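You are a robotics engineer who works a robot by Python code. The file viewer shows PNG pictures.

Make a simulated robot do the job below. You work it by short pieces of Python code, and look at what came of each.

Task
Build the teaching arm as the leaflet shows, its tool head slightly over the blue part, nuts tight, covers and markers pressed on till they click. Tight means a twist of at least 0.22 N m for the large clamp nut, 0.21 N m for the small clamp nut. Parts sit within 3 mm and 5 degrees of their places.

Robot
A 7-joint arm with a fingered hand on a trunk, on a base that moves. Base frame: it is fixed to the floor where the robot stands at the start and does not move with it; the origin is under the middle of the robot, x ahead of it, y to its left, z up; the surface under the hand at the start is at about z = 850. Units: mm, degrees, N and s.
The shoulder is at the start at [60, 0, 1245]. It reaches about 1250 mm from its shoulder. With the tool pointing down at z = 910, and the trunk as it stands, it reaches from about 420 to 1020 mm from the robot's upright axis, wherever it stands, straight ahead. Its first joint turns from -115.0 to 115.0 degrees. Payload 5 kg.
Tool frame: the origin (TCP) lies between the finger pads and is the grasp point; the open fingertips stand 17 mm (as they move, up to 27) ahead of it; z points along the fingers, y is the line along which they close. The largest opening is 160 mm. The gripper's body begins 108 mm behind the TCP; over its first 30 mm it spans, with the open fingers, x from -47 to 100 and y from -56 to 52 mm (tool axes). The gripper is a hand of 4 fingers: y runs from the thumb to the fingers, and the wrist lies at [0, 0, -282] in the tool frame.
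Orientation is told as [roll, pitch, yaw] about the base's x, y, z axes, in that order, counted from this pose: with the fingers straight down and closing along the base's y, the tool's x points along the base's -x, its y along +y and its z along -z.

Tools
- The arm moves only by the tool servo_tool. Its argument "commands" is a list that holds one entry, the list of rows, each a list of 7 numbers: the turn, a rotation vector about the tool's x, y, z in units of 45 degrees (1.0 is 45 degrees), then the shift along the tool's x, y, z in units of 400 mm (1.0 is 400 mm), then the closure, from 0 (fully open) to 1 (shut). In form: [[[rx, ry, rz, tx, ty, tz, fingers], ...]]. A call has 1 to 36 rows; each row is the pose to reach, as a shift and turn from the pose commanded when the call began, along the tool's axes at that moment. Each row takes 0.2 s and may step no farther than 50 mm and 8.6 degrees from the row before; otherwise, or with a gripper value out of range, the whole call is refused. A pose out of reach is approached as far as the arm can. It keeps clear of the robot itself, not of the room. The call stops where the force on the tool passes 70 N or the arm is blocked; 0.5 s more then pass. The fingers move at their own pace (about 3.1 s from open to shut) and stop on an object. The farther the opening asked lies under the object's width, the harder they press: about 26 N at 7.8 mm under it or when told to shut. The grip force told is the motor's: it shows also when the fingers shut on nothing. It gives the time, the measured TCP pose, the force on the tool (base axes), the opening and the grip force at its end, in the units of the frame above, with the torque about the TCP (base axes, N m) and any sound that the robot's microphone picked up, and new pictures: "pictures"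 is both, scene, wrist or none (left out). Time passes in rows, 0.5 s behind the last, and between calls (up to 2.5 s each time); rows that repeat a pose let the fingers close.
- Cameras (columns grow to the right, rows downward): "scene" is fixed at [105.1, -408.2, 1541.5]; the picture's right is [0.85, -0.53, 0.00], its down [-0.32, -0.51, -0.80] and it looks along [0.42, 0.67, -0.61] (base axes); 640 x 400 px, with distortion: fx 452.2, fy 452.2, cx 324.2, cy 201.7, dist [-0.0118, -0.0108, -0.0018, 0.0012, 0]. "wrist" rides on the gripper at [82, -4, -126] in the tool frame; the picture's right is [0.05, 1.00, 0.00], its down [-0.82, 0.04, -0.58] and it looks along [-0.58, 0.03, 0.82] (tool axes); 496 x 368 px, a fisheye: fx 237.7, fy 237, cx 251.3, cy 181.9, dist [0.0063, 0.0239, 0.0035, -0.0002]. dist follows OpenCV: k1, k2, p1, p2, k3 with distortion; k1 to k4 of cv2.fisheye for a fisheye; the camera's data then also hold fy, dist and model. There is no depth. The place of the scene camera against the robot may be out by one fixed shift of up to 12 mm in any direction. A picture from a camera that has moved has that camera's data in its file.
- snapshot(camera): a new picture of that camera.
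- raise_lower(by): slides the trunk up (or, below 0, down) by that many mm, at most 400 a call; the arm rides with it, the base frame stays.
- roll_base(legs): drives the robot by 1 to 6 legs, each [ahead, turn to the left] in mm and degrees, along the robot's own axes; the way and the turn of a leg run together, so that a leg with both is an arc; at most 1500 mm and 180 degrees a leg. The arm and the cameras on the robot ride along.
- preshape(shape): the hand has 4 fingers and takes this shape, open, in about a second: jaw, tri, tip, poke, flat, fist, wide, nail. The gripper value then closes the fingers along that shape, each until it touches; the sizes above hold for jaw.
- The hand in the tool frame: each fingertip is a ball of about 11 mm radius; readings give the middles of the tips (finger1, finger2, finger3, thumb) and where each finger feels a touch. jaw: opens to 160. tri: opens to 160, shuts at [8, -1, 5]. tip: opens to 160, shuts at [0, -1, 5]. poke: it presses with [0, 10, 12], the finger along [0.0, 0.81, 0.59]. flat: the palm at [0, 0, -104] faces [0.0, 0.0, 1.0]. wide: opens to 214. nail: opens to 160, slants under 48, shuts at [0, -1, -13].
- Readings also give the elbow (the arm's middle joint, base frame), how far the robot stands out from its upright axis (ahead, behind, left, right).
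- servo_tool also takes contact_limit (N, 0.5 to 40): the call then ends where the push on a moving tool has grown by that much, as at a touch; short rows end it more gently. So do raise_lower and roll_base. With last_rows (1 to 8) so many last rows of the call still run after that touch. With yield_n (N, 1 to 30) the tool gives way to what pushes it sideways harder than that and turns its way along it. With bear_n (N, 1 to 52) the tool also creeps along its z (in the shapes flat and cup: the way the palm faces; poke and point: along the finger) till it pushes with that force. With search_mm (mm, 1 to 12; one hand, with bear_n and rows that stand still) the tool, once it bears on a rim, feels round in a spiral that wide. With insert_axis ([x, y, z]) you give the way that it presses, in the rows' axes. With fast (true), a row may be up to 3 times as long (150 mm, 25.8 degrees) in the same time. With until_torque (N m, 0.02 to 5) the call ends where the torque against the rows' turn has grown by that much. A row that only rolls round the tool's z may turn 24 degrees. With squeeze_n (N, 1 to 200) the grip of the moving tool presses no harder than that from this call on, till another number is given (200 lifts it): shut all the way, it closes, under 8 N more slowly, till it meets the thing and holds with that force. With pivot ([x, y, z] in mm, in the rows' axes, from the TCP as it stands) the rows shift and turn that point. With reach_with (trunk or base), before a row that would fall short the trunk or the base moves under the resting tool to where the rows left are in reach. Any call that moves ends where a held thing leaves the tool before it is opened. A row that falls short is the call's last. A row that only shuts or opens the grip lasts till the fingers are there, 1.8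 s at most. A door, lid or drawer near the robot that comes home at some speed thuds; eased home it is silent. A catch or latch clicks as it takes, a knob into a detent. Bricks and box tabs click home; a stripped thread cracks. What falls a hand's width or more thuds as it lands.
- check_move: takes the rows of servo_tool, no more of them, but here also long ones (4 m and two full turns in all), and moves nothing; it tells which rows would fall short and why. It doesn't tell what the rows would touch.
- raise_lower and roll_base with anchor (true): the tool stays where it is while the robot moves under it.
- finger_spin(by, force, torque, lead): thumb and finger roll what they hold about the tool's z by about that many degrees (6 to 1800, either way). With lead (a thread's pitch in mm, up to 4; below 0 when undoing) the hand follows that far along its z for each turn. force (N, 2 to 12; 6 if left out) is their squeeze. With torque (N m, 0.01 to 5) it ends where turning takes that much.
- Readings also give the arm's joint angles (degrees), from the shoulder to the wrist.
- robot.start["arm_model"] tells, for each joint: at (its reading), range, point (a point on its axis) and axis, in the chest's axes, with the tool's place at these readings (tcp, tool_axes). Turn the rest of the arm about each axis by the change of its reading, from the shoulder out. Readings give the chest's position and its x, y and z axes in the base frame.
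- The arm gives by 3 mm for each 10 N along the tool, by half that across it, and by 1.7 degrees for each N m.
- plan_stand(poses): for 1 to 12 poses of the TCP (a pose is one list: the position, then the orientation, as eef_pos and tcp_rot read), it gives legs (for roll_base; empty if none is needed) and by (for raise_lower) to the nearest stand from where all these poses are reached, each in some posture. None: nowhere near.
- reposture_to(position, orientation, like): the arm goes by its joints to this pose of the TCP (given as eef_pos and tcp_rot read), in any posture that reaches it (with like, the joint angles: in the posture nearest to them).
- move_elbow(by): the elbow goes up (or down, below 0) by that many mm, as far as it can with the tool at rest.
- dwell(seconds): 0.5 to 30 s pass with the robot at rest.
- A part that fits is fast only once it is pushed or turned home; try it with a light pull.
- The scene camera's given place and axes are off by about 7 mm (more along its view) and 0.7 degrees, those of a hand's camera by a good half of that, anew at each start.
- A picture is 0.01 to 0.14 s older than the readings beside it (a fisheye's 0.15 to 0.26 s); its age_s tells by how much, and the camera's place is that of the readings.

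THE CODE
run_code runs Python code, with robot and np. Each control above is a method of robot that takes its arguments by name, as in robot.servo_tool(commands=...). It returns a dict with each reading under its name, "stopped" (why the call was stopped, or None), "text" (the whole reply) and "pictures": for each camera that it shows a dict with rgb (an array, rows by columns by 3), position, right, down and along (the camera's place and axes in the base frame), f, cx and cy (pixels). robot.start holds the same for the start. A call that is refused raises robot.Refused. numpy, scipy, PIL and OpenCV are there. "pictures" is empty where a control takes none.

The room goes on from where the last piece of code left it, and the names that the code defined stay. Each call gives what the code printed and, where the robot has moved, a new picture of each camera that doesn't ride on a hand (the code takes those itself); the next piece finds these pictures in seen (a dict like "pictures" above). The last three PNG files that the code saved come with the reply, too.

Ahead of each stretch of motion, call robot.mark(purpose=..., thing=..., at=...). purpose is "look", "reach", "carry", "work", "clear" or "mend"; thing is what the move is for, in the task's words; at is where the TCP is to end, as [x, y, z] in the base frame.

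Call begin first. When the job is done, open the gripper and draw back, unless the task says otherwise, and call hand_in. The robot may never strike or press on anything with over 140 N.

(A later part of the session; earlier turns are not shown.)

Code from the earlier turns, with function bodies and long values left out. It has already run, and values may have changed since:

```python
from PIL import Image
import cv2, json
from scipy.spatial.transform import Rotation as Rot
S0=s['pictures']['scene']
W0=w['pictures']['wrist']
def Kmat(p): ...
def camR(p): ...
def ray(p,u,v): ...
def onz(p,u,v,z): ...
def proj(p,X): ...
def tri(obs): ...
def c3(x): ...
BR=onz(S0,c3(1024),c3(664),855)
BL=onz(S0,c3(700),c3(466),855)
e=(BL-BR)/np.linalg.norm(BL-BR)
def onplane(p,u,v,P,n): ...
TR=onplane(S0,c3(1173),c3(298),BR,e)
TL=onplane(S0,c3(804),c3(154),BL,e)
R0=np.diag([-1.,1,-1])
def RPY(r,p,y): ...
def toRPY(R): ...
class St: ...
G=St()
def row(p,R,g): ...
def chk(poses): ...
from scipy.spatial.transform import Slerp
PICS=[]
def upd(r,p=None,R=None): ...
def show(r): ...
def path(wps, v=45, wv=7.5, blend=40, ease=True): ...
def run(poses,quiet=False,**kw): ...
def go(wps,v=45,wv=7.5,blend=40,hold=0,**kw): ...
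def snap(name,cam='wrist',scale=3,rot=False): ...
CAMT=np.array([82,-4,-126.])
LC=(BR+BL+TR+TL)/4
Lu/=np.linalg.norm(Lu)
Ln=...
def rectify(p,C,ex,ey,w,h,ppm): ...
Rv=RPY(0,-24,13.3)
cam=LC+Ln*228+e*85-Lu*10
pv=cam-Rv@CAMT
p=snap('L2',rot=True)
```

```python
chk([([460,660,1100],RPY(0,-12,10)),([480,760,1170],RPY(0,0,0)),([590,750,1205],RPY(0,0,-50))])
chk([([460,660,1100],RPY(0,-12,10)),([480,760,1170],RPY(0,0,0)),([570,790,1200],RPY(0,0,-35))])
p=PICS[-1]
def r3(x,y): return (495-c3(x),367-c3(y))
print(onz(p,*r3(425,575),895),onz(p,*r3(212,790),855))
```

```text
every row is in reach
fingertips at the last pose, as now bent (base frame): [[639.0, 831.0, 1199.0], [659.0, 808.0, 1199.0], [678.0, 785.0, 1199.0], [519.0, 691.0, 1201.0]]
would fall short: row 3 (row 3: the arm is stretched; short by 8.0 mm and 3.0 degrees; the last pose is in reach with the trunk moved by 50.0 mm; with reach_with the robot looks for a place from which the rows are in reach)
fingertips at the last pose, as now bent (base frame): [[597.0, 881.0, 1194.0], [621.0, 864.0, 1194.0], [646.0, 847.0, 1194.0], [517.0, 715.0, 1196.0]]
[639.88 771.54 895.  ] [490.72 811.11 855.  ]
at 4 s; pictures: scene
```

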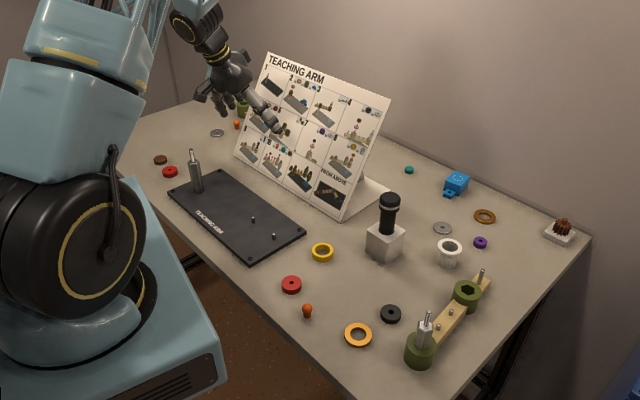

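```python
robot.mark(purpose='look',thing='green sleeve and parts behind the leaflet',at=[570,765,1195])
r=go([([465,650,1090],RPY(0,-12,8),0),([490,750,1180],RPY(0,0,-10),0),([570,765,1195],RPY(0,0,-38),0)],blend=70)
p=snap('B1',rot=True)
```

```text
t 7.3 pos [569.3, 765.9, 1195.1] rot [0.2, 0.2, -38.0] F [-0.3, 0.6, 0.0] T [-0.01, 0.0, 0.02] w 160.2 gf 0.1 stop None
    fingertips: [[30.2, 90.0, 6.1], [-0.3, 90.2, 5.9], [-30.2, 89.5, 6.4], [-0.9, -91.5, 3.4]]
    joint angles: [-47.8, 63.1, 33.9, 31.3, -29.7, 89.9, 12.6]
    joints allow a turn about the tool's z of: [160.0, -190.0]
at 7 s; pictures: scene, B1.png
```

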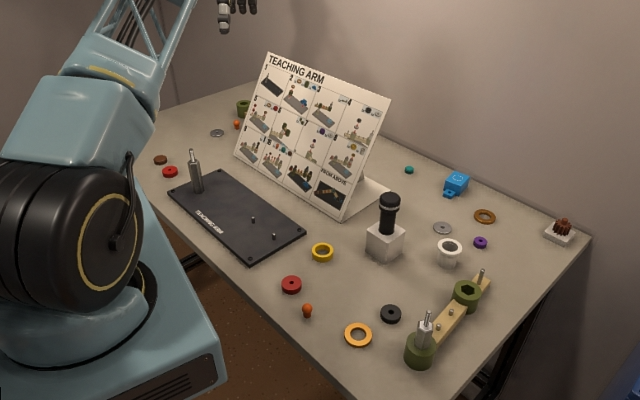

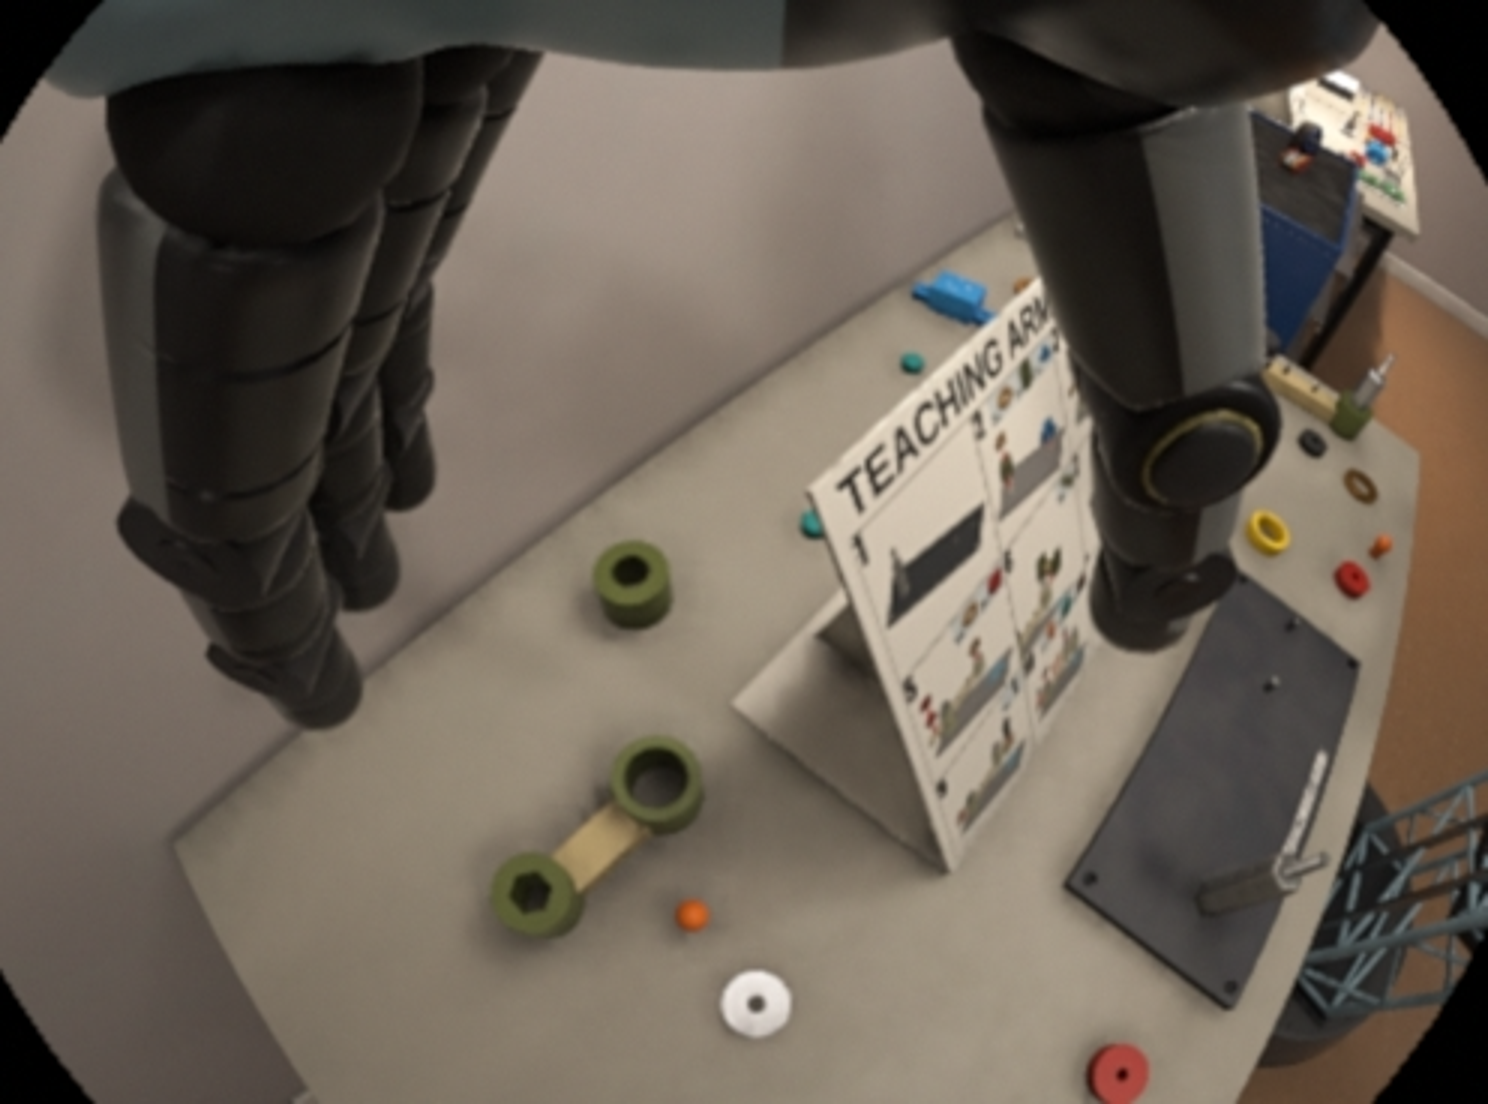

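```python
W0=dict(W0); W0.update(name='W0',tcp=np.array(robot.start['eef_pos'],float),R=RPY(*robot.start['tcp_rot'])); W0['cp']=W0['tcp'];W0['cR']=W0['R']
PICS.insert(0,W0)
for p in PICS:
    print(p['name'],p['R'].T@(p['position']-p['tcp']),Rot.from_matrix(p['R'].T@camR(p)).as_rotvec(degrees=True),'| cmd',p['cR'].T@(p['position']-p['cp']),Rot.from_matrix(p['cR'].T@camR(p)).as_rotvec(degrees=True))
print(G.last['text'])
# is the noise new in each picture?
a=robot.snapshot(camera='wrist')['pictures']['wrist']; b=robot.snapshot(camera='wrist')['pictures']['wrist']
print(np.abs(a['rgb'].astype(int)-b['rgb']).mean(), a['position'],b['position'],PICS[-1]['position'])
a=robot.snapshot(camera='scene')['pictures']['scene']; b=robot.snapshot(camera='scene')['pictures']['scene']
print(np.abs(a['rgb'].astype(int)-b['rgb']).mean())
p=PICS[-1]
for k,(x,y,z) in {'sleeve':(631,570,895),'teal2':(815,522,858),'fa_round':(657,777,895),'fa_hex':(530,891,895),'orange1':(693,915,872),'washer':(757,1003,854),'red1':(1122,1074,862),'teal1':(912,362,860),'post':(1210,900,860),'corner':(172,848,850)}.items():
    print(k,onz(p,*r3(x,y),z))
```

```text
W0 [  81.4   -2.8 -126.2] [-28.1  -26.73  84.08] | cmd [  81.4   -2.8 -126.2] [-28.1  -26.73  84.08]
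L1 [  80.85   -1.94 -125.73] [-27.94 -26.73  84.18] | cmd [  82.1   -1.9 -126.2] [-27.97 -26.73  84.35]
L2 [  82.01   -3.54 -125.91] [-28.16 -26.7   84.15] | cmd [  81.49   -1.64 -126.  ] [-27.89 -26.78  84.  ]
B1 [  82.17   -3.13 -126.13] [-28.17 -26.89  84.01] | cmd [  82.83   -3.29 -126.5 ] [-28.18 -26.59  84.11]
t: 7.3
eef_pos: [569.3, 765.9, 1195.1]
tcp_rot: [0.2, 0.2, -38.0]
ft_force: [-0.3, 0.6, 0.0]
ft_torque: [-0.01, 0.0, 0.02]
grip_width: 160.2
grasp_force: 0.1
shape: jaw
fingertips: [[30.2, 90.0, 6.1], [-0.3, 90.2, 5.9], [-30.2, 89.5, 6.4], [-0.9, -91.5, 3.4]]
joint angles: [-47.8, 63.1, 33.9, 31.3, -29.7, 89.9, 12.6]
elbow: [354.0, 360.6, 1439.0]
joints allow a turn about the tool's z of: [160.0, -190.0]
trunk travel left (down, up): [-600.0, 390.0]
robot x, y, heading: [-0.9, 0.3, -0.3]
stands out: [665.0, 310.0, 872.0, 350.0]
chest position: [-0.3, -0.9, 1244.7]
chest axes: [[1.0, 0.0001, -0.0001], [-0.0001, 1.0, -0.0003], [0.0001, 0.0003, 1.0]]
7.0984342128331 [ 502.7  813.4 1321.5] [ 502.7  813.4 1321.5] [ 502.7  813.4 1321.5]
0.7984322916666666
sleeve [781.93 708.44 895.  ]
teal2 [760.08 550.22 858.  ]
fa_round [639.18 775.49 895.  ]
fa_hex [619.   879.43 895.  ]
orange1 [557.94 804.77 872.  ]
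washer [490.7  804.46 854.  ]
red1 [299.26 657.04 862.  ]
teal1 [865.16 332.09 860.  ]
post [332.56 522.49 860.  ]
corner [ 798.46 1141.18  850.  ]
at 7 s; pictures: none, as the robot has not moved
```

```python
from PIL import ImageDraw
def snap(name,cam='wrist',scale=3,rot=True,n=6):
    ps=[robot.snapshot(camera=cam)['pictures'][cam] for i in range(n)]
    p=dict(ps[-1]); p['rgb']=np.clip(np.mean([q['rgb'].astype(float) for q in ps],0)+.5,0,255).astype(np.uint8)
    p['name']=name; p['tcp']=G.mp.copy(); p['R']=G.mR.copy(); p['cp']=G.p.copy(); p['cR']=G.R.copy()
    PICS.append(p); PD[name]=p
    if scale:
        im=Image.fromarray(p['rgb']).resize((p['rgb'].shape[1]*scale,p['rgb'].shape[0]*scale),Image.BICUBIC)
        if rot and cam=='wrist': im=im.rotate(180)
        im.save(name+'.png')
    return p
PD={p['name']:p for p in PICS}
old=PD['B1']; PICS.remove(old)
a=[robot.snapshot(camera='wrist')['pictures']['wrist']['rgb'].astype(float) for i in range(5)]
print([x.mean() for x in a],[np.std((x/x.mean()-a[0]/a[0].mean())*a[0].mean()) for x in a])
p=snap('B1',scale=0); sc=snap('S1','scene',scale=0)
def montage(items,fn,half=12,z=10,cols=6):
    tiles=[]
    for p,u,v,lab in items:
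        M=np.array([[1/z,0,u-half+0.5/z],[0,1/z,v-half+0.5/z]])
        t=cv2.warpAffine(p['rgb'],M,(2*half*z,2*half*z),flags=cv2.INTER_CUBIC|cv2.WARP_INVERSE_MAP)
        t=(255*(t/255.)**0.75).astype(np.uint8)
        im=Image.fromarray(t); d=ImageDraw.Draw(im); c=half*z
        for s_ in (-1,1):
            d.line([(c+s_*4,c),(c+s_*14,c)],fill=(0,255,255)); d.line([(c,c+s_*4),(c,c+s_*14)],fill=(0,255,255))
        d.text((2,2),f'{lab} {u:.1f},{v:.1f}',fill=(255,255,0)); tiles.append(im)
    W=2*half*z; rows=(len(tiles)+cols-1)//cols
    out=Image.new('RGB',(W*cols,W*rows))
    for i,t in enumerate(tiles): out.paste(t,((i%cols)*W,(i//cols)*W))
    out.save(fn)
def s3(x,y): return (c3(x),c3(y))
OBS={
'S1':{'teal1':s3(1227,506),'washR':s3(1327,682),'purple':s3(1441,722),'ringF':s3(1454,646),'white':s3(1349,738),'tool':s3(1170,594),'blue':s3(1373,533),'bluehole':s3(1347,576),'hexU':s3(1403,868),'upin1':s3(1354,931),'upin2':s3(1315,976),'tail':s3(1448,811),'epost':s3(1286,933),
 'washL':s3(651,398),'red1':s3(510,510),'red2':s3(874,847),'yellow':s3(968,748),'ringN':s3(1074,1000),'nut':s3(1173,936),'or1':s3(710,369),'or2':s3(921,925),'post':s3(573,450),'pin1':s3(760,652),'pin2':s3(821,702),'sc1':s3(518,573),'sc2':s3(658,512),'sc3':s3(897,689),'sc4':s3(750,775),'TL':s3(804,154),'fhex':s3(731,310)},
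'W0':{'teal1':s3(976,524),'washR':s3(684,397),'purple':s3(566,439),'ringF':s3(654,533),'white':s3(538,313),'tool':s3(686,175),'blue':s3(813,595),'bluehole':s3(799,535),'hexU':s3(381,238),'upin1':s3(356,151),'upin2':s3(333,87),'tail':s3(406,324)},
'B1':{'teal1':r3(912,361),'washL':r3(757,1003),'red1':r3(1122,1074),'red2':r3(1353,578),'yellow':r3(1270,529),'ringN':r3(1361,485),'nut':r3(1313,441),'or1':r3(693,915),'or2':r3(1383,544),'post':r3(1324,858),'pin1':r3(1274,682),'pin2':r3(1294,623),'sc1':r3(1231,987),'sc2':r3(1090,878),'sc4':r3(1352,664),'TL':r3(810,487),'fhex':r3(530,891),'epost':r3(1391,357)},
'L1':{'washR':r3(1288,852),'purple':r3(1376,813),'ringF':r3(1254,751)},
'L2':{'washL':r3(211,787)}}
montage([(PD['S1'],*uv,k) for k,uv in OBS['S1'].items()],'m1.png',half=12,z=10)
montage([(PD[n],*uv,n+k) for n in ('W0','B1','L1','L2') for k,uv in OBS[n].items()],'m2.png',half=12,z=10)
```

```text
Traceback (most recent call last):
  File "code9", line 14, in <module>
    old=PD['B1']; PICS.remove(old)
                  ~~~~~~~~~~~^^^^^
ValueError: The truth value of an array with more than one element is ambiguous. Use a.any() or a.all()
at 7 s; pictures: none, as the robot has not moved
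```

```python
a=[robot.snapshot(camera='wrist')['pictures']['wrist']['rgb'].astype(float) for i in range(5)]
print([x.mean() for x in a],[np.std((x/x.mean()-a[0]/a[0].mean())*a[0].mean()) for x in a])
p=snap('B1',scale=0); sc=snap('S1','scene',scale=0)
def montage(items,fn,half=12,z=10,cols=6):
    tiles=[]
    for p,u,v,lab in items:
        M=np.array([[1/z,0,u-half+0.5/z],[0,1/z,v-half+0.5/z]])
        t=cv2.warpAffine(p['rgb'],M,(2*half*z,2*half*z),flags=cv2.INTER_CUBIC|cv2.WARP_INVERSE_MAP)
        t=(255*(t/255.)**0.75).astype(np.uint8)
        im=Image.fromarray(t); d=ImageDraw.Draw(im); c=half*z
        for s_ in (-1,1):
            d.line([(c+s_*4,c),(c+s_*14,c)],fill=(0,255,255)); d.line([(c,c+s_*4),(c,c+s_*14)],fill=(0,255,255))
        d.text((2,2),f'{lab} {u:.1f},{v:.1f}',fill=(255,255,0)); tiles.append(im)
    W=2*half*z; rows=(len(tiles)+cols-1)//cols
    out=Image.new('RGB',(W*cols,W*rows))
    for i,t in enumerate(tiles): out.paste(t,((i%cols)*W,(i//cols)*W))
    out.save(fn)
def s3(x,y): return (c3(x),c3(y))
OBS={
'S1':{'teal1':s3(1227,506),'washR':s3(1327,682),'purple':s3(1441,722),'ringF':s3(1454,646),'white':s3(1349,738),'tool':s3(1170,594),'blue':s3(1373,533),'bluehole':s3(1347,576),'hexU':s3(1403,868),'upin1':s3(1354,931),'upin2':s3(1315,976),'tail':s3(1448,811),'epost':s3(1286,933),
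 'washL':s3(651,398),'red1':s3(510,510),'red2':s3(874,847),'yellow':s3(968,748),'ringN':s3(1074,1000),'nut':s3(1173,936),'or1':s3(710,369),'or2':s3(921,925),'post':s3(573,450),'pin1':s3(760,652),'pin2':s3(821,702),'sc1':s3(518,573),'sc2':s3(658,512),'sc3':s3(897,689),'sc4':s3(750,775),'TL':s3(804,154),'fhex':s3(731,310)},
'W0':{'teal1':s3(976,524),'washR':s3(684,397),'purple':s3(566,439),'ringF':s3(654,533),'white':s3(538,313),'tool':s3(686,175),'blue':s3(813,595),'bluehole':s3(799,535),'hexU':s3(381,238),'upin1':s3(356,151),'upin2':s3(333,87),'tail':s3(406,324)},
'B1':{'teal1':r3(912,361),'washL':r3(757,1003),'red1':r3(1122,1074),'red2':r3(1353,578),'yellow':r3(1270,529),'ringN':r3(1361,485),'nut':r3(1313,441),'or1':r3(693,915),'or2':r3(1383,544),'post':r3(1324,858),'pin1':r3(1274,682),'pin2':r3(1294,623),'sc1':r3(1231,987),'sc2':r3(1090,878),'sc4':r3(1352,664),'TL':r3(810,487),'fhex':r3(530,891),'epost':r3(1391,357)},
'L1':{'washR':r3(1288,852),'purple':r3(1376,813),'ringF':r3(1254,751)},
'L2':{'washL':r3(211,787)}}
montage([(PD['S1'],*uv,k) for k,uv in OBS['S1'].items()],'m1.png',half=12,z=10)
montage([(PD[n],*uv,n+k) for n in ('W0','B1','L1','L2') for k,uv in OBS[n].items()],'m2.png',half=12,z=10)
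```

```text
[np.float64(93.98909391070593), np.float64(91.16280972417017), np.float64(91.26108688347358), np.float64(87.1497925432445), np.float64(91.5342961079944)] [np.float64(0.0), np.float64(1.1066895146041296), np.float64(1.105521955863525), np.float64(1.2126421458587602), np.float64(1.09958964832557)]
at 7 s; pictures: m1.png, m2.png
```

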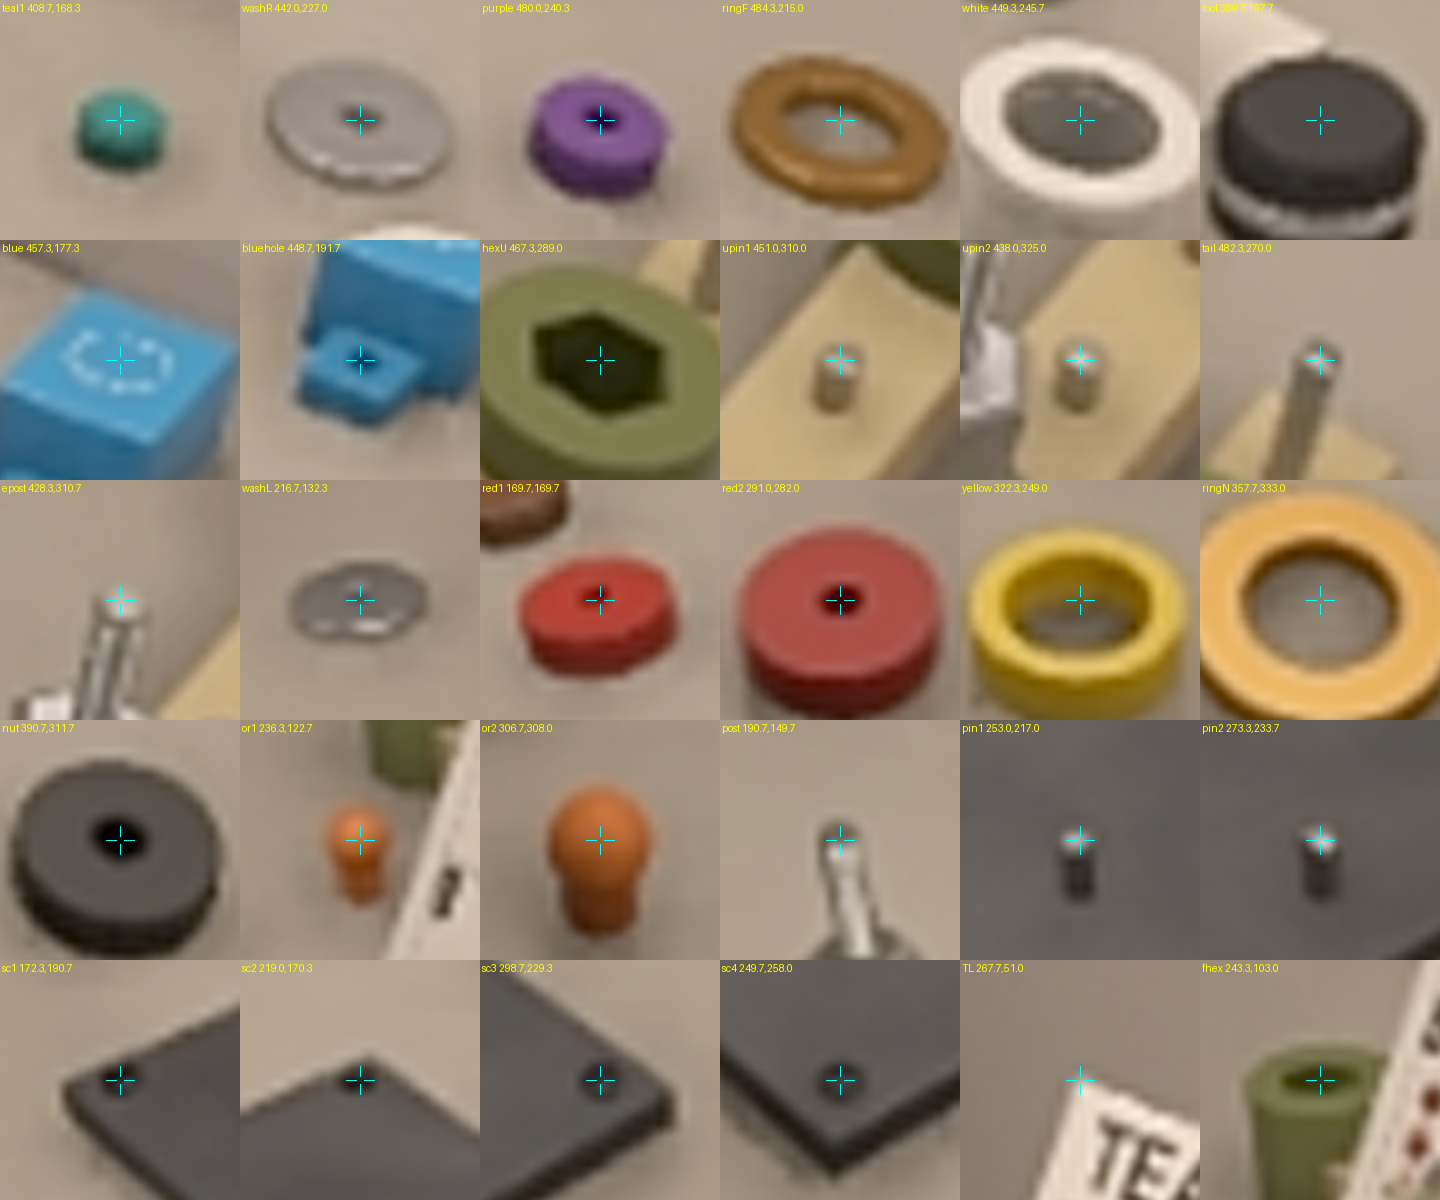

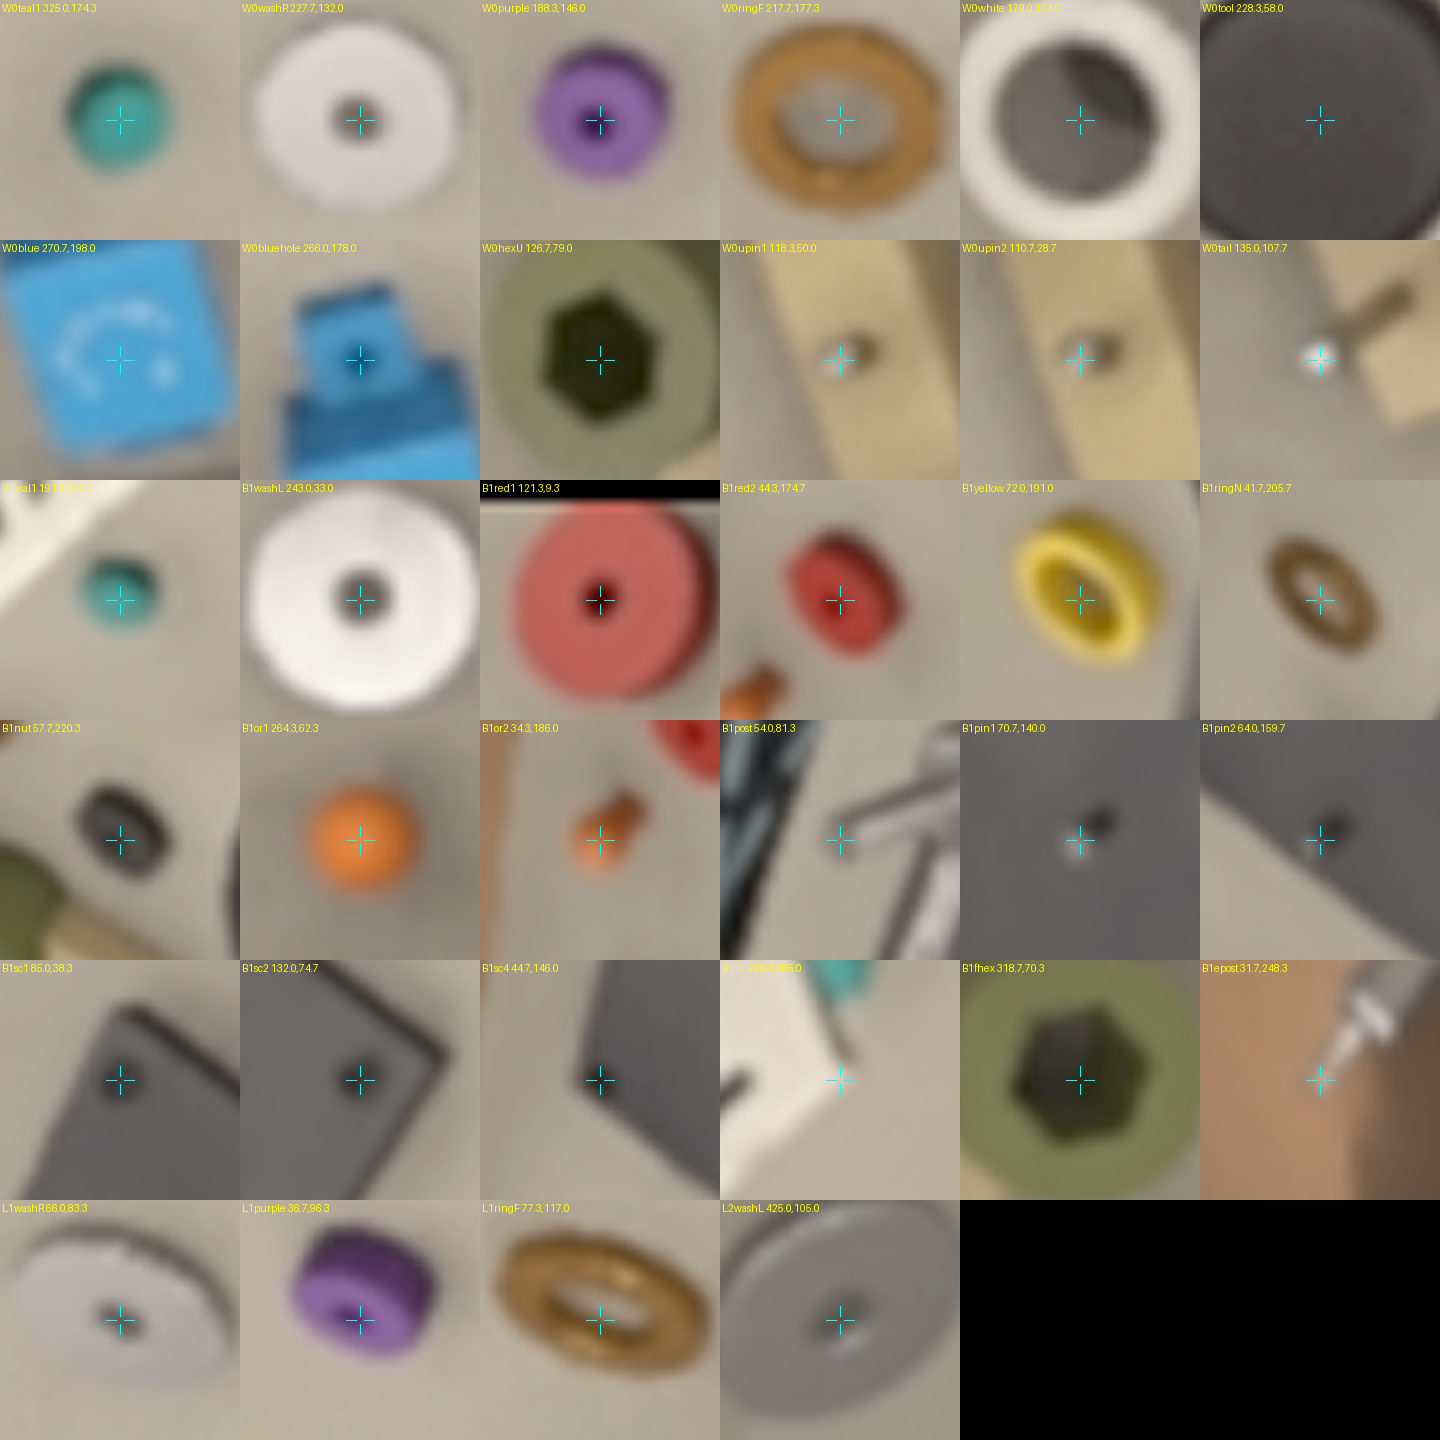

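```python
from scipy.optimize import least_squares
def adj(n,k,du,dv): u,v=OBS[n][k]; OBS[n][k]=(u+du,v+dv)
adj('S1','teal1',0,-0.3);adj('S1','ringF',0,0.3);adj('S1','post',0,-0.3);adj('S1','upin1',0,-.2);adj('S1','sc1',-0.2,0);adj('S1','red1',-.2,-.2);adj('S1','nut',-.2,-.3);adj('S1','pin1',-.2,0)
adj('W0','purple',-.2,.2);adj('W0','white',-.3,0.2);adj('W0','teal1',0.2,0.1);adj('W0','ringF',0,0.3);adj('W0','upin2',-.3,0);adj('B1','washL',0.2,-.2);adj('B1','red2',-.5,.3);adj('B1','nut',0.1,-.3);adj('B1','yellow',-.2,-.3);adj('B1','ringN',0.1,-.1);adj('B1','pin1',-.3,.4);adj('B1','pin2',-.4,.3);adj('B1','teal1',-.3,0);adj('L1','purple',-.6,-.2);adj('L1','ringF',0.1,-.8)
def rect2px(p,x,y):
    X=LC+((x+.5)/3.5-230)*(-e)+((y+.5)/3.5-170)*(-Lu); return tuple(proj(p,X)[0])
for k,a,b in [('g21',(866,487),(894,486)),('g22',(866,808),(894,807)),('g31',(1238,487),(1270,486)),('g32',(1238,810),(1267,807)),('g12',(494,808),(522,807)),('g02',(124,808),(157,807)),('g01',(124,487),(157,486))]:
    OBS['L1'][k]=rect2px(PD['L1'],*a); OBS['L2'][k]=rect2px(PD['L2'],*b)
def corr(p,x):
    q=dict(p); Rc=camR(p); U,_,Vt=np.linalg.svd(Rc); Rc=U@Vt
    q['position']=np.array(p['position'])+Rc@x[:3]; Rn=Rc@Rot.from_rotvec(x[3:6],degrees=True).as_matrix()
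    q['right'],q['down'],q['along']=Rn.T; return q
CAL={'fisheye':np.zeros(6),'radial':np.zeros(6)}
def C(n):
    p=PD[n] if isinstance(n,str) else n
    return corr(p,CAL[p['model']])
def bundle(OBS,verbose=True,extra=None):
    names=list(OBS); cnt={}
    for n in names:
        for k in OBS[n]: cnt[k]=cnt.get(k,0)+1
    keys=[k for k in cnt if cnt[k]>1]
    X0=np.array([tri([(C(n),*OBS[n][k]) for n in names if k in OBS[n]])[0] for k in keys])
    wn=[n for n in names if PD[n]['model']=='fisheye']
    def f(x,det=False):
        X=x[12+6*len(wn):].reshape(-1,3); res=[x[:3]/3,x[3:6]/0.3,x[6:9]/8,x[9:12]/0.5]; D={}
        for n in names:
            if n in wn:
                d=x[12+6*wn.index(n):][:6]; res+=[d[:3]/0.4,d[3:]/0.08]; q=corr(PD[n],x[:6]+d)
            else: q=corr(PD[n],x[6:12])
            ks=[k for k in OBS[n] if k in keys]
            if not ks: continue
            r_=proj(q,X[[keys.index(k) for k in ks]])-np.array([OBS[n][k] for k in ks]); res.append(r_.ravel()/0.3); D[n]=dict(zip(ks,r_))
        return D if det else np.concatenate(res)
    o=least_squares(f,np.r_[CAL['fisheye'],CAL['radial'],np.zeros(6*len(wn)),X0.ravel()],loss='soft_l1',f_scale=2)
    x=o.x; CAL['fisheye']=x[:6].copy(); CAL['radial']=x[6:12].copy()
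    sd=np.sqrt(np.diag(np.linalg.inv(o.jac.T@o.jac)))
    print('wrist',x[:6],sd[:6]);print('scene',x[6:12],sd[6:12])
    X=x[12+6*len(wn):].reshape(-1,3); D=f(x,True)
    if verbose:
        for k,xx in zip(keys,X): print(k,xx,{n:round(float(np.linalg.norm(D[n][k])),1) for n in D if k in D[n]})
    return dict(zip(keys,X))
LM=bundle(OBS)
```

```text
wrist [-0.37 -0.98  0.24  0.06 -0.06 -0.12] [1.85 1.87 1.58 0.19 0.16 0.13]
scene [ 7.39  6.21 -1.86 -0.03  0.18 -0.65] [3.26 4.83 3.52 0.22 0.13 0.16]
teal1 [859.08 335.63 864.95] {'S1': 0.1, 'W0': 0.3, 'B1': 0.2}
washR [770.79 112.04 857.21] {'S1': 0.2, 'W0': 0.3, 'L1': 0.2}
purple [803.59  28.42 864.22] {'S1': 0.1, 'W0': 0.1, 'L1': 0.1}
ringF [885.76  89.23 858.02] {'S1': 0.4, 'W0': 0.2, 'L1': 0.2}
white [699.45  26.5  900.08] {'S1': 0.1, 'W0': 0.1}
tool [607.18 123.97 997.84] {'S1': 0.2, 'W0': 0.1}
blue [914.48 212.76 887.26] {'S1': 0.3, 'W0': 0.3}
bluehole [876.21 199.66 864.06] {'S1': 0.1, 'W0': 0.1}
hexU [647.95 -74.97 894.49] {'S1': 0.1, 'W0': 0.1}
upin1 [592.3  -90.63 886.23] {'S1': 0.1, 'W0': 0.1}
upin2 [ 549.61 -103.27  885.83] {'S1': 0.3, 'W0': 0.3}
tail [702.23 -60.29 903.41] {'S1': 0.2, 'W0': 0.2}
epost [ 493.58 -118.66  976.93] {'S1': 0.0, 'B1': 0.1}
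washL [489.01 804.32 859.68] {'S1': 0.2, 'B1': 0.1, 'L2': 0.1}
red1 [300.36 658.36 868.6 ] {'S1': 0.0, 'B1': 0.0}
red2 [384.8  135.21 868.39] {'S1': 0.0, 'B1': 0.1}
yellow [485.91 181.26 870.89] {'S1': 0.2, 'B1': 0.3}
ringN [430.41 -28.76 861.66] {'S1': 0.0, 'B1': 0.1}
nut [508.59 -23.64 865.67] {'S1': 0.0, 'B1': 0.0}
or1 [555.86 804.09 874.42] {'S1': 0.2, 'B1': 0.1}
or2 [375.98  58.37 874.69] {'S1': 0.1, 'B1': 0.1}
post [334.58 526.2  987.7 ] {'S1': 0.0, 'B1': 0.0}
pin1 [400.39 344.88 881.24] {'S1': 0.1, 'B1': 0.1}
pin2 [414.9  270.49 879.91] {'S1': 0.1, 'B1': 0.1}
sc1 [278.22 559.31 868.17] {'S1': 0.4, 'B1': 0.3}
sc2 [412.36 586.16 868.52] {'S1': 0.0, 'B1': 0.0}
sc4 [343.11 239.3  868.48] {'S1': 0.0, 'B1': 0.0}
TL [ 626.65  690.57 1120.46] {'S1': 0.0, 'B1': 0.0}
fhex [616.15 878.46 896.75] {'S1': 0.2, 'B1': 0.1}
g21 [ 616.99  474.21 1015.24] {'L1': 0.1, 'L2': 0.1}
g22 [573.67 463.8  939.77] {'L1': 0.1, 'L2': 0.1}
g31 [ 638.5   375.42 1016.22] {'L1': 0.0, 'L2': 0.0}
g32 [596.07 365.07 940.49] {'L1': 0.1, 'L2': 0.1}
g12 [550.58 562.91 939.2 ] {'L1': 0.1, 'L2': 0.1}
g02 [526.87 659.55 939.83] {'L1': 0.1, 'L2': 0.1}
g01 [ 570.07  669.9  1015.05] {'L1': 0.1, 'L2': 0.0}
at 7 s; pictures: none, as the robot has not moved
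```

```python
def topview(p,c,size=80,ppm=4,lab='',circles=(),gam=0.75):
    # base x up, y left
    t=rectify(p,c,[0,-1,0],[-1,0,0],size,size,ppm); t=(255*(t/255.)**gam).astype(np.uint8)
    im=Image.fromarray(t); d=ImageDraw.Draw(im); h=size*ppm/2
    for k in range(-int(size//20),int(size//20)+1):
        x=h+k*10*ppm; d.line([(x,h-3),(x,h+3)],fill=(0,255,255)); d.line([(h-3,x),(h+3,x)],fill=(0,255,255))
    for r_ in circles: 
        for a_ in np.radians(np.arange(0,360,10)):
            x,y=h+r_*ppm*np.cos(a_),h+r_*ppm*np.sin(a_); d.ellipse([x-1,y-1,x+1,y+1],fill=(255,0,255))
    d.text((2,2),lab+' '+str(np.round(np.array(c,float),1)),fill=(255,255,0)); return im
def tile(ims,fn,cols=4):
    w,h=ims[0].size; out=Image.new('RGB',(w*min(cols,len(ims)),h*((len(ims)+cols-1)//cols)))
    for i,t in enumerate(ims): out.paste(t,((i%cols)*w,(i//cols)*h))
    out.save(fn)
LM['sleeve']=onz(C('B1'),*r3(631,570),896); LM['fround']=onz(C('B1'),*r3(657,777),896.7); LM['teal2']=onz(C('B1'),*r3(815,521),865)
LM['brown']=onz(C('S1'),*s3(481,475),865)
L=[('S1','ringN'),('S1','ringF'),('W0','ringF'),('B1','ringN'),('W0','washR'),('B1','washL'),('S1','washR'),('S1','washL'),('S1','nut'),('W0','purple'),('S1','red2'),('B1','red1'),('S1','yellow'),('W0','white'),('W0','tool'),('W0','blue'),('W0','hexU'),('B1','fhex'),('B1','fround'),('B1','sleeve')]
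tile([topview(C(n),LM[k],lab=n+k) for n,k in L],'t1.png',5)
Image.fromarray(PD['B1']['rgb']).rotate(180).crop((400,220,496,368)).resize((96*7,148*7),Image.BICUBIC).save('base.png')
print(robot.plan_stand(poses=[[782,708,960,0,0,0],[628,827,960,0,0,0],[914,212,930,0,0,0],[376,58,870,0,0,0],[886,89,870,0,0,0],[570,-95,880,0,0,0]])['text'])
```

```text
legs: [[0.0, 56.3], [270.4, 0.0], [0.0, -56.3]]
by: 200.0
at 7 s; pictures: scene, t1.png, base.png
```

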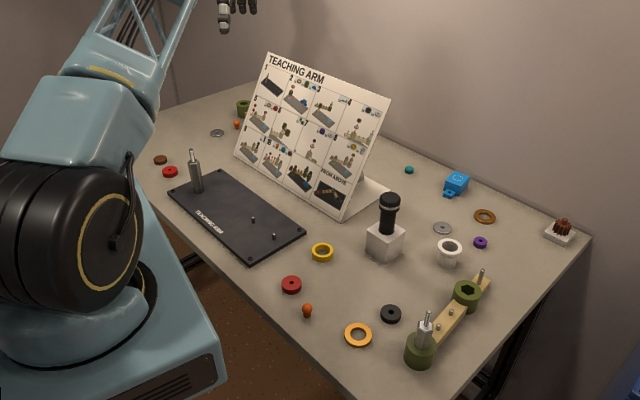

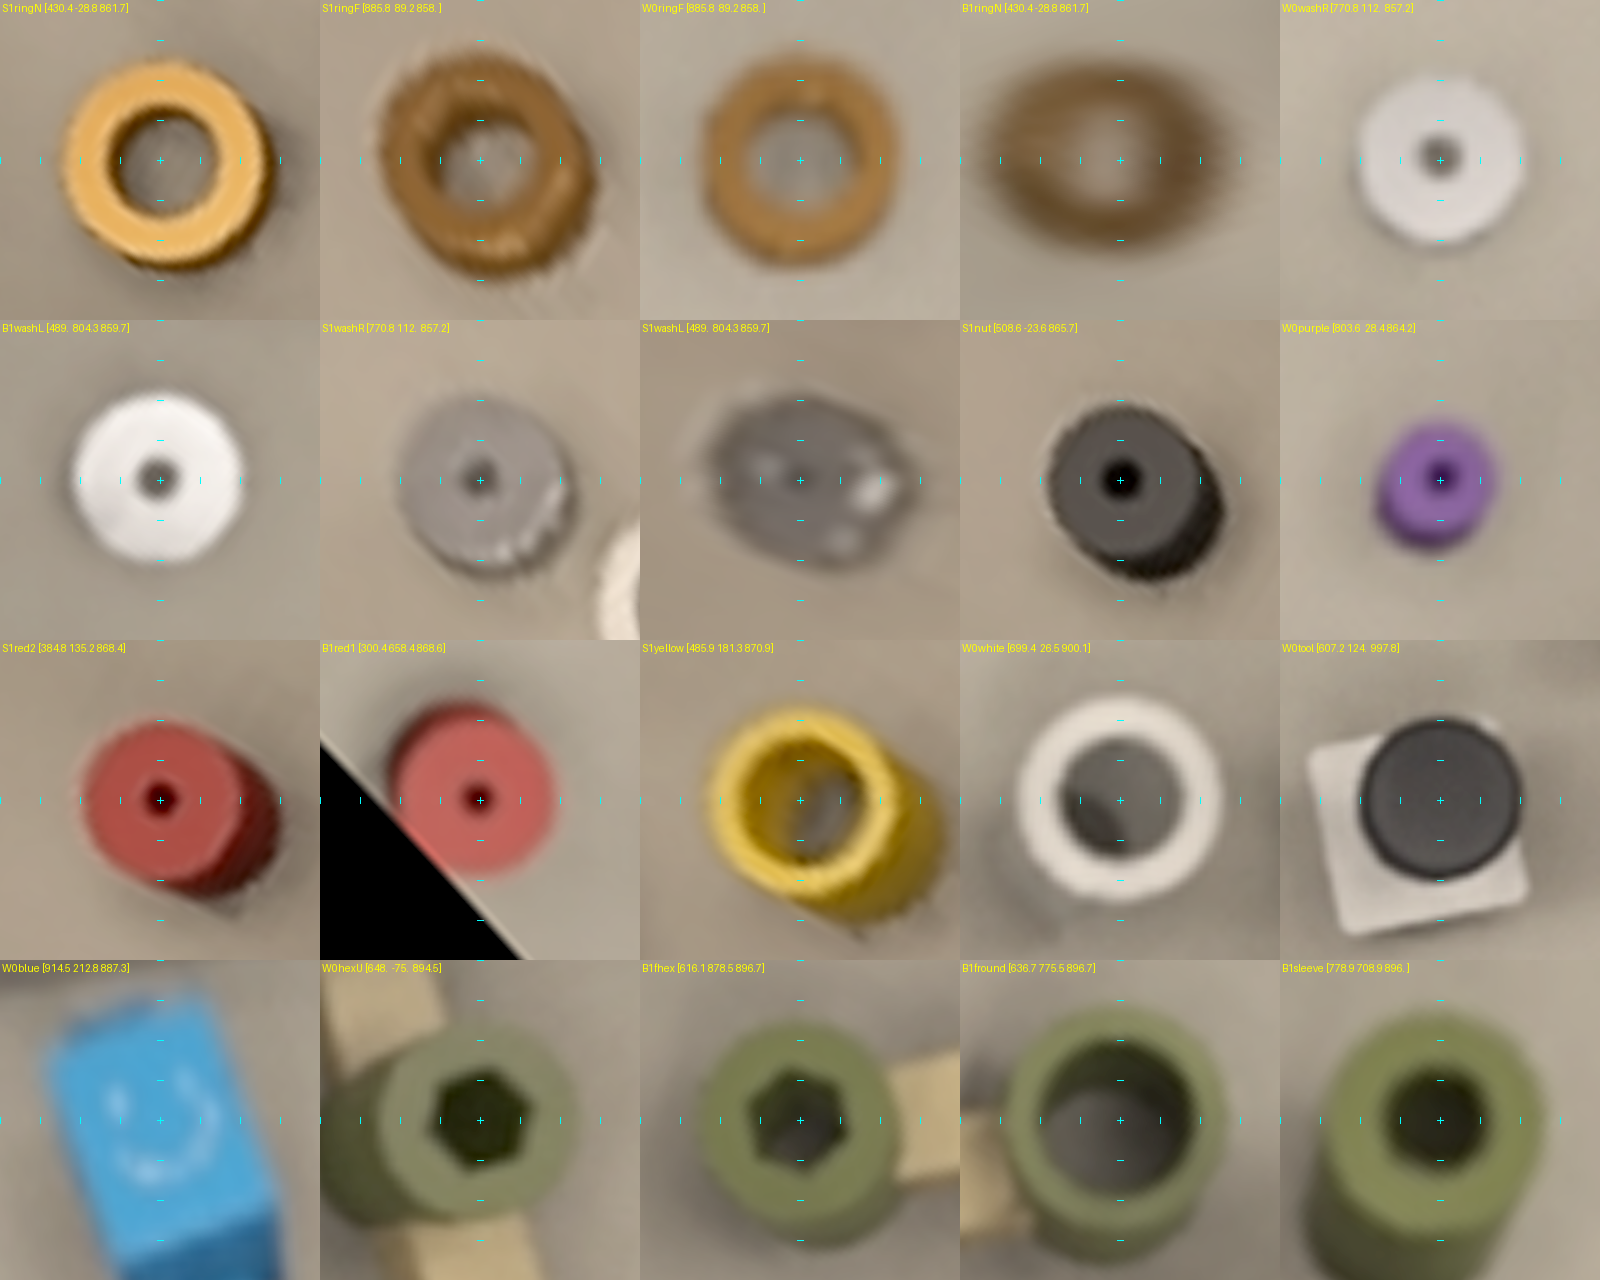

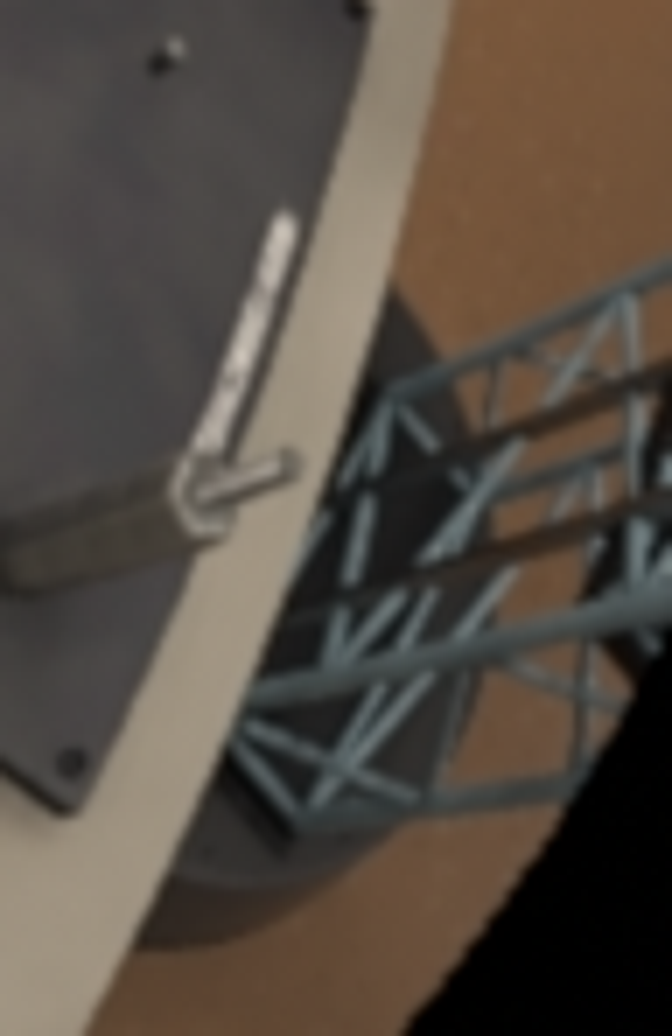

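```python
robot.mark(purpose='reach',thing='green sleeve',at=[570,765,1195])
r=robot.roll_base(legs=[[0,98],[170,0],[0,-94]],anchor=True)
upd(r); print(r['text'])
```

```text
t: 38.4
eef_pos: [563.9, 771.8, 1195.4]
tcp_rot: [0.2, -0.2, -37.4]
ft_force: [-0.1, 0.5, -0.6]
ft_torque: [-0.02, 0.05, -0.02]
grip_width: 160.2
grasp_force: 0.1
shape: jaw
fingertips: [[30.2, 90.0, 6.1], [-0.3, 90.2, 5.9], [-30.2, 89.5, 6.4], [-0.9, -91.5, 3.4]]
joint angles: [-19.4, 46.7, 45.3, 71.6, -32.7, 74.4, 15.9]
elbow: [373.3, 356.4, 1568.0]
trunk travel left (down, up): [-600.0, 390.0]
robot x, y, heading: [-23.3, 172.0, 4.6]
stands out: [733.0, 310.0, 657.0, 350.0]
chest position: [-23.6, 171.0, 1246.0]
chest axes: [[0.9968, 0.0796, -0.0001], [-0.0796, 0.9968, -0.0004], [0.0, 0.0004, 1.0]]
at 38 s; pictures: scene
```

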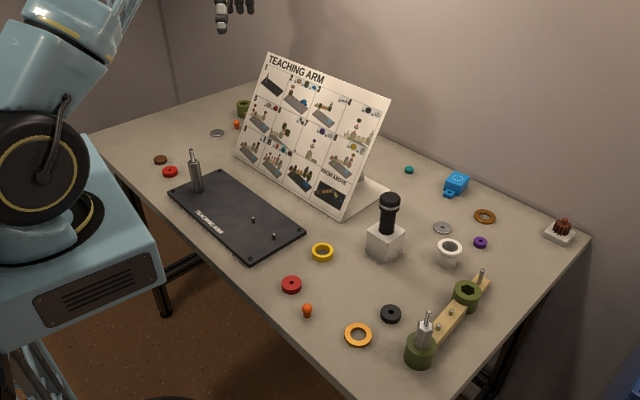

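```python
def snap(name,cam='wrist',scale=3,rot=True,n=2):
    ps=[robot.snapshot(camera=cam)['pictures'][cam] for i in range(n)]
    p=dict(ps[-1]); p['rgb']=np.clip(np.mean([q['rgb'].astype(float) for q in ps],0)+.5,0,255).astype(np.uint8)
    p['name']=name; p['tcp']=G.mp.copy(); p['R']=G.mR.copy(); p['cp']=G.p.copy(); p['cR']=G.R.copy(); p['last']={k:v for k,v in G.last.items() if k not in('pictures',)}
    PD[name]=p
    if scale:
        im=Image.fromarray(p['rgb']).resize((p['rgb'].shape[1]*scale,p['rgb'].shape[0]*scale),Image.BICUBIC)
        if rot and cam=='wrist': im=im.rotate(180)
        im.save(name+'.png')
    return p
snap('B2',scale=0)
ks=['washL','or1','fhex','fround','sleeve','sc1','sc2','pin1','post','teal1','TL','yellow']
montage([(PD['B2'],*proj(C('B2'),LM[k])[0],k) for k in ks],'m1.png',half=12,z=10)
for k,z,yaw in [('sleeve',885,11),('sleeve',1190,11),('post',890,20),('post',1060,20),('blue',875,20),('ringF',860,0),('ringN',860,0),('red2',862,0),('or2',870,0),('pin2',885,-78),('teal2',860,11),('fhex',880,90)]:
    P=np.r_[LM[k][:2],z]; print(k,z,end=' '); 
    print(robot.check_move(commands=[[row(np.r_[P[:2],1195],RPY(0,0,yaw),0),row(P,RPY(0,0,yaw),0)]])['text'].split('\n')[0])
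```

```text
sleeve 885 every row is in reach
sleeve 1190 every row is in reach
post 890 every row is in reach
post 1060 every row is in reach
blue 875 every row is in reach
ringF 860 every row is in reach
ringN 860 every row is in reach
red2 862 would fall short: row 2 (row 2: joint 4 at its end (1 is at the shoulder); short by 167.0 mm and 0.0 degrees; another posture of the arm reaches the last pose; with reach_with the robot looks for a place from which the rows are in reach)
or2 870 every row is in reach
pin2 885 every row is in reach
teal2 860 every row is in reach
fhex 880 every row is in reach
at 38 s; pictures: scene, m1.png
```

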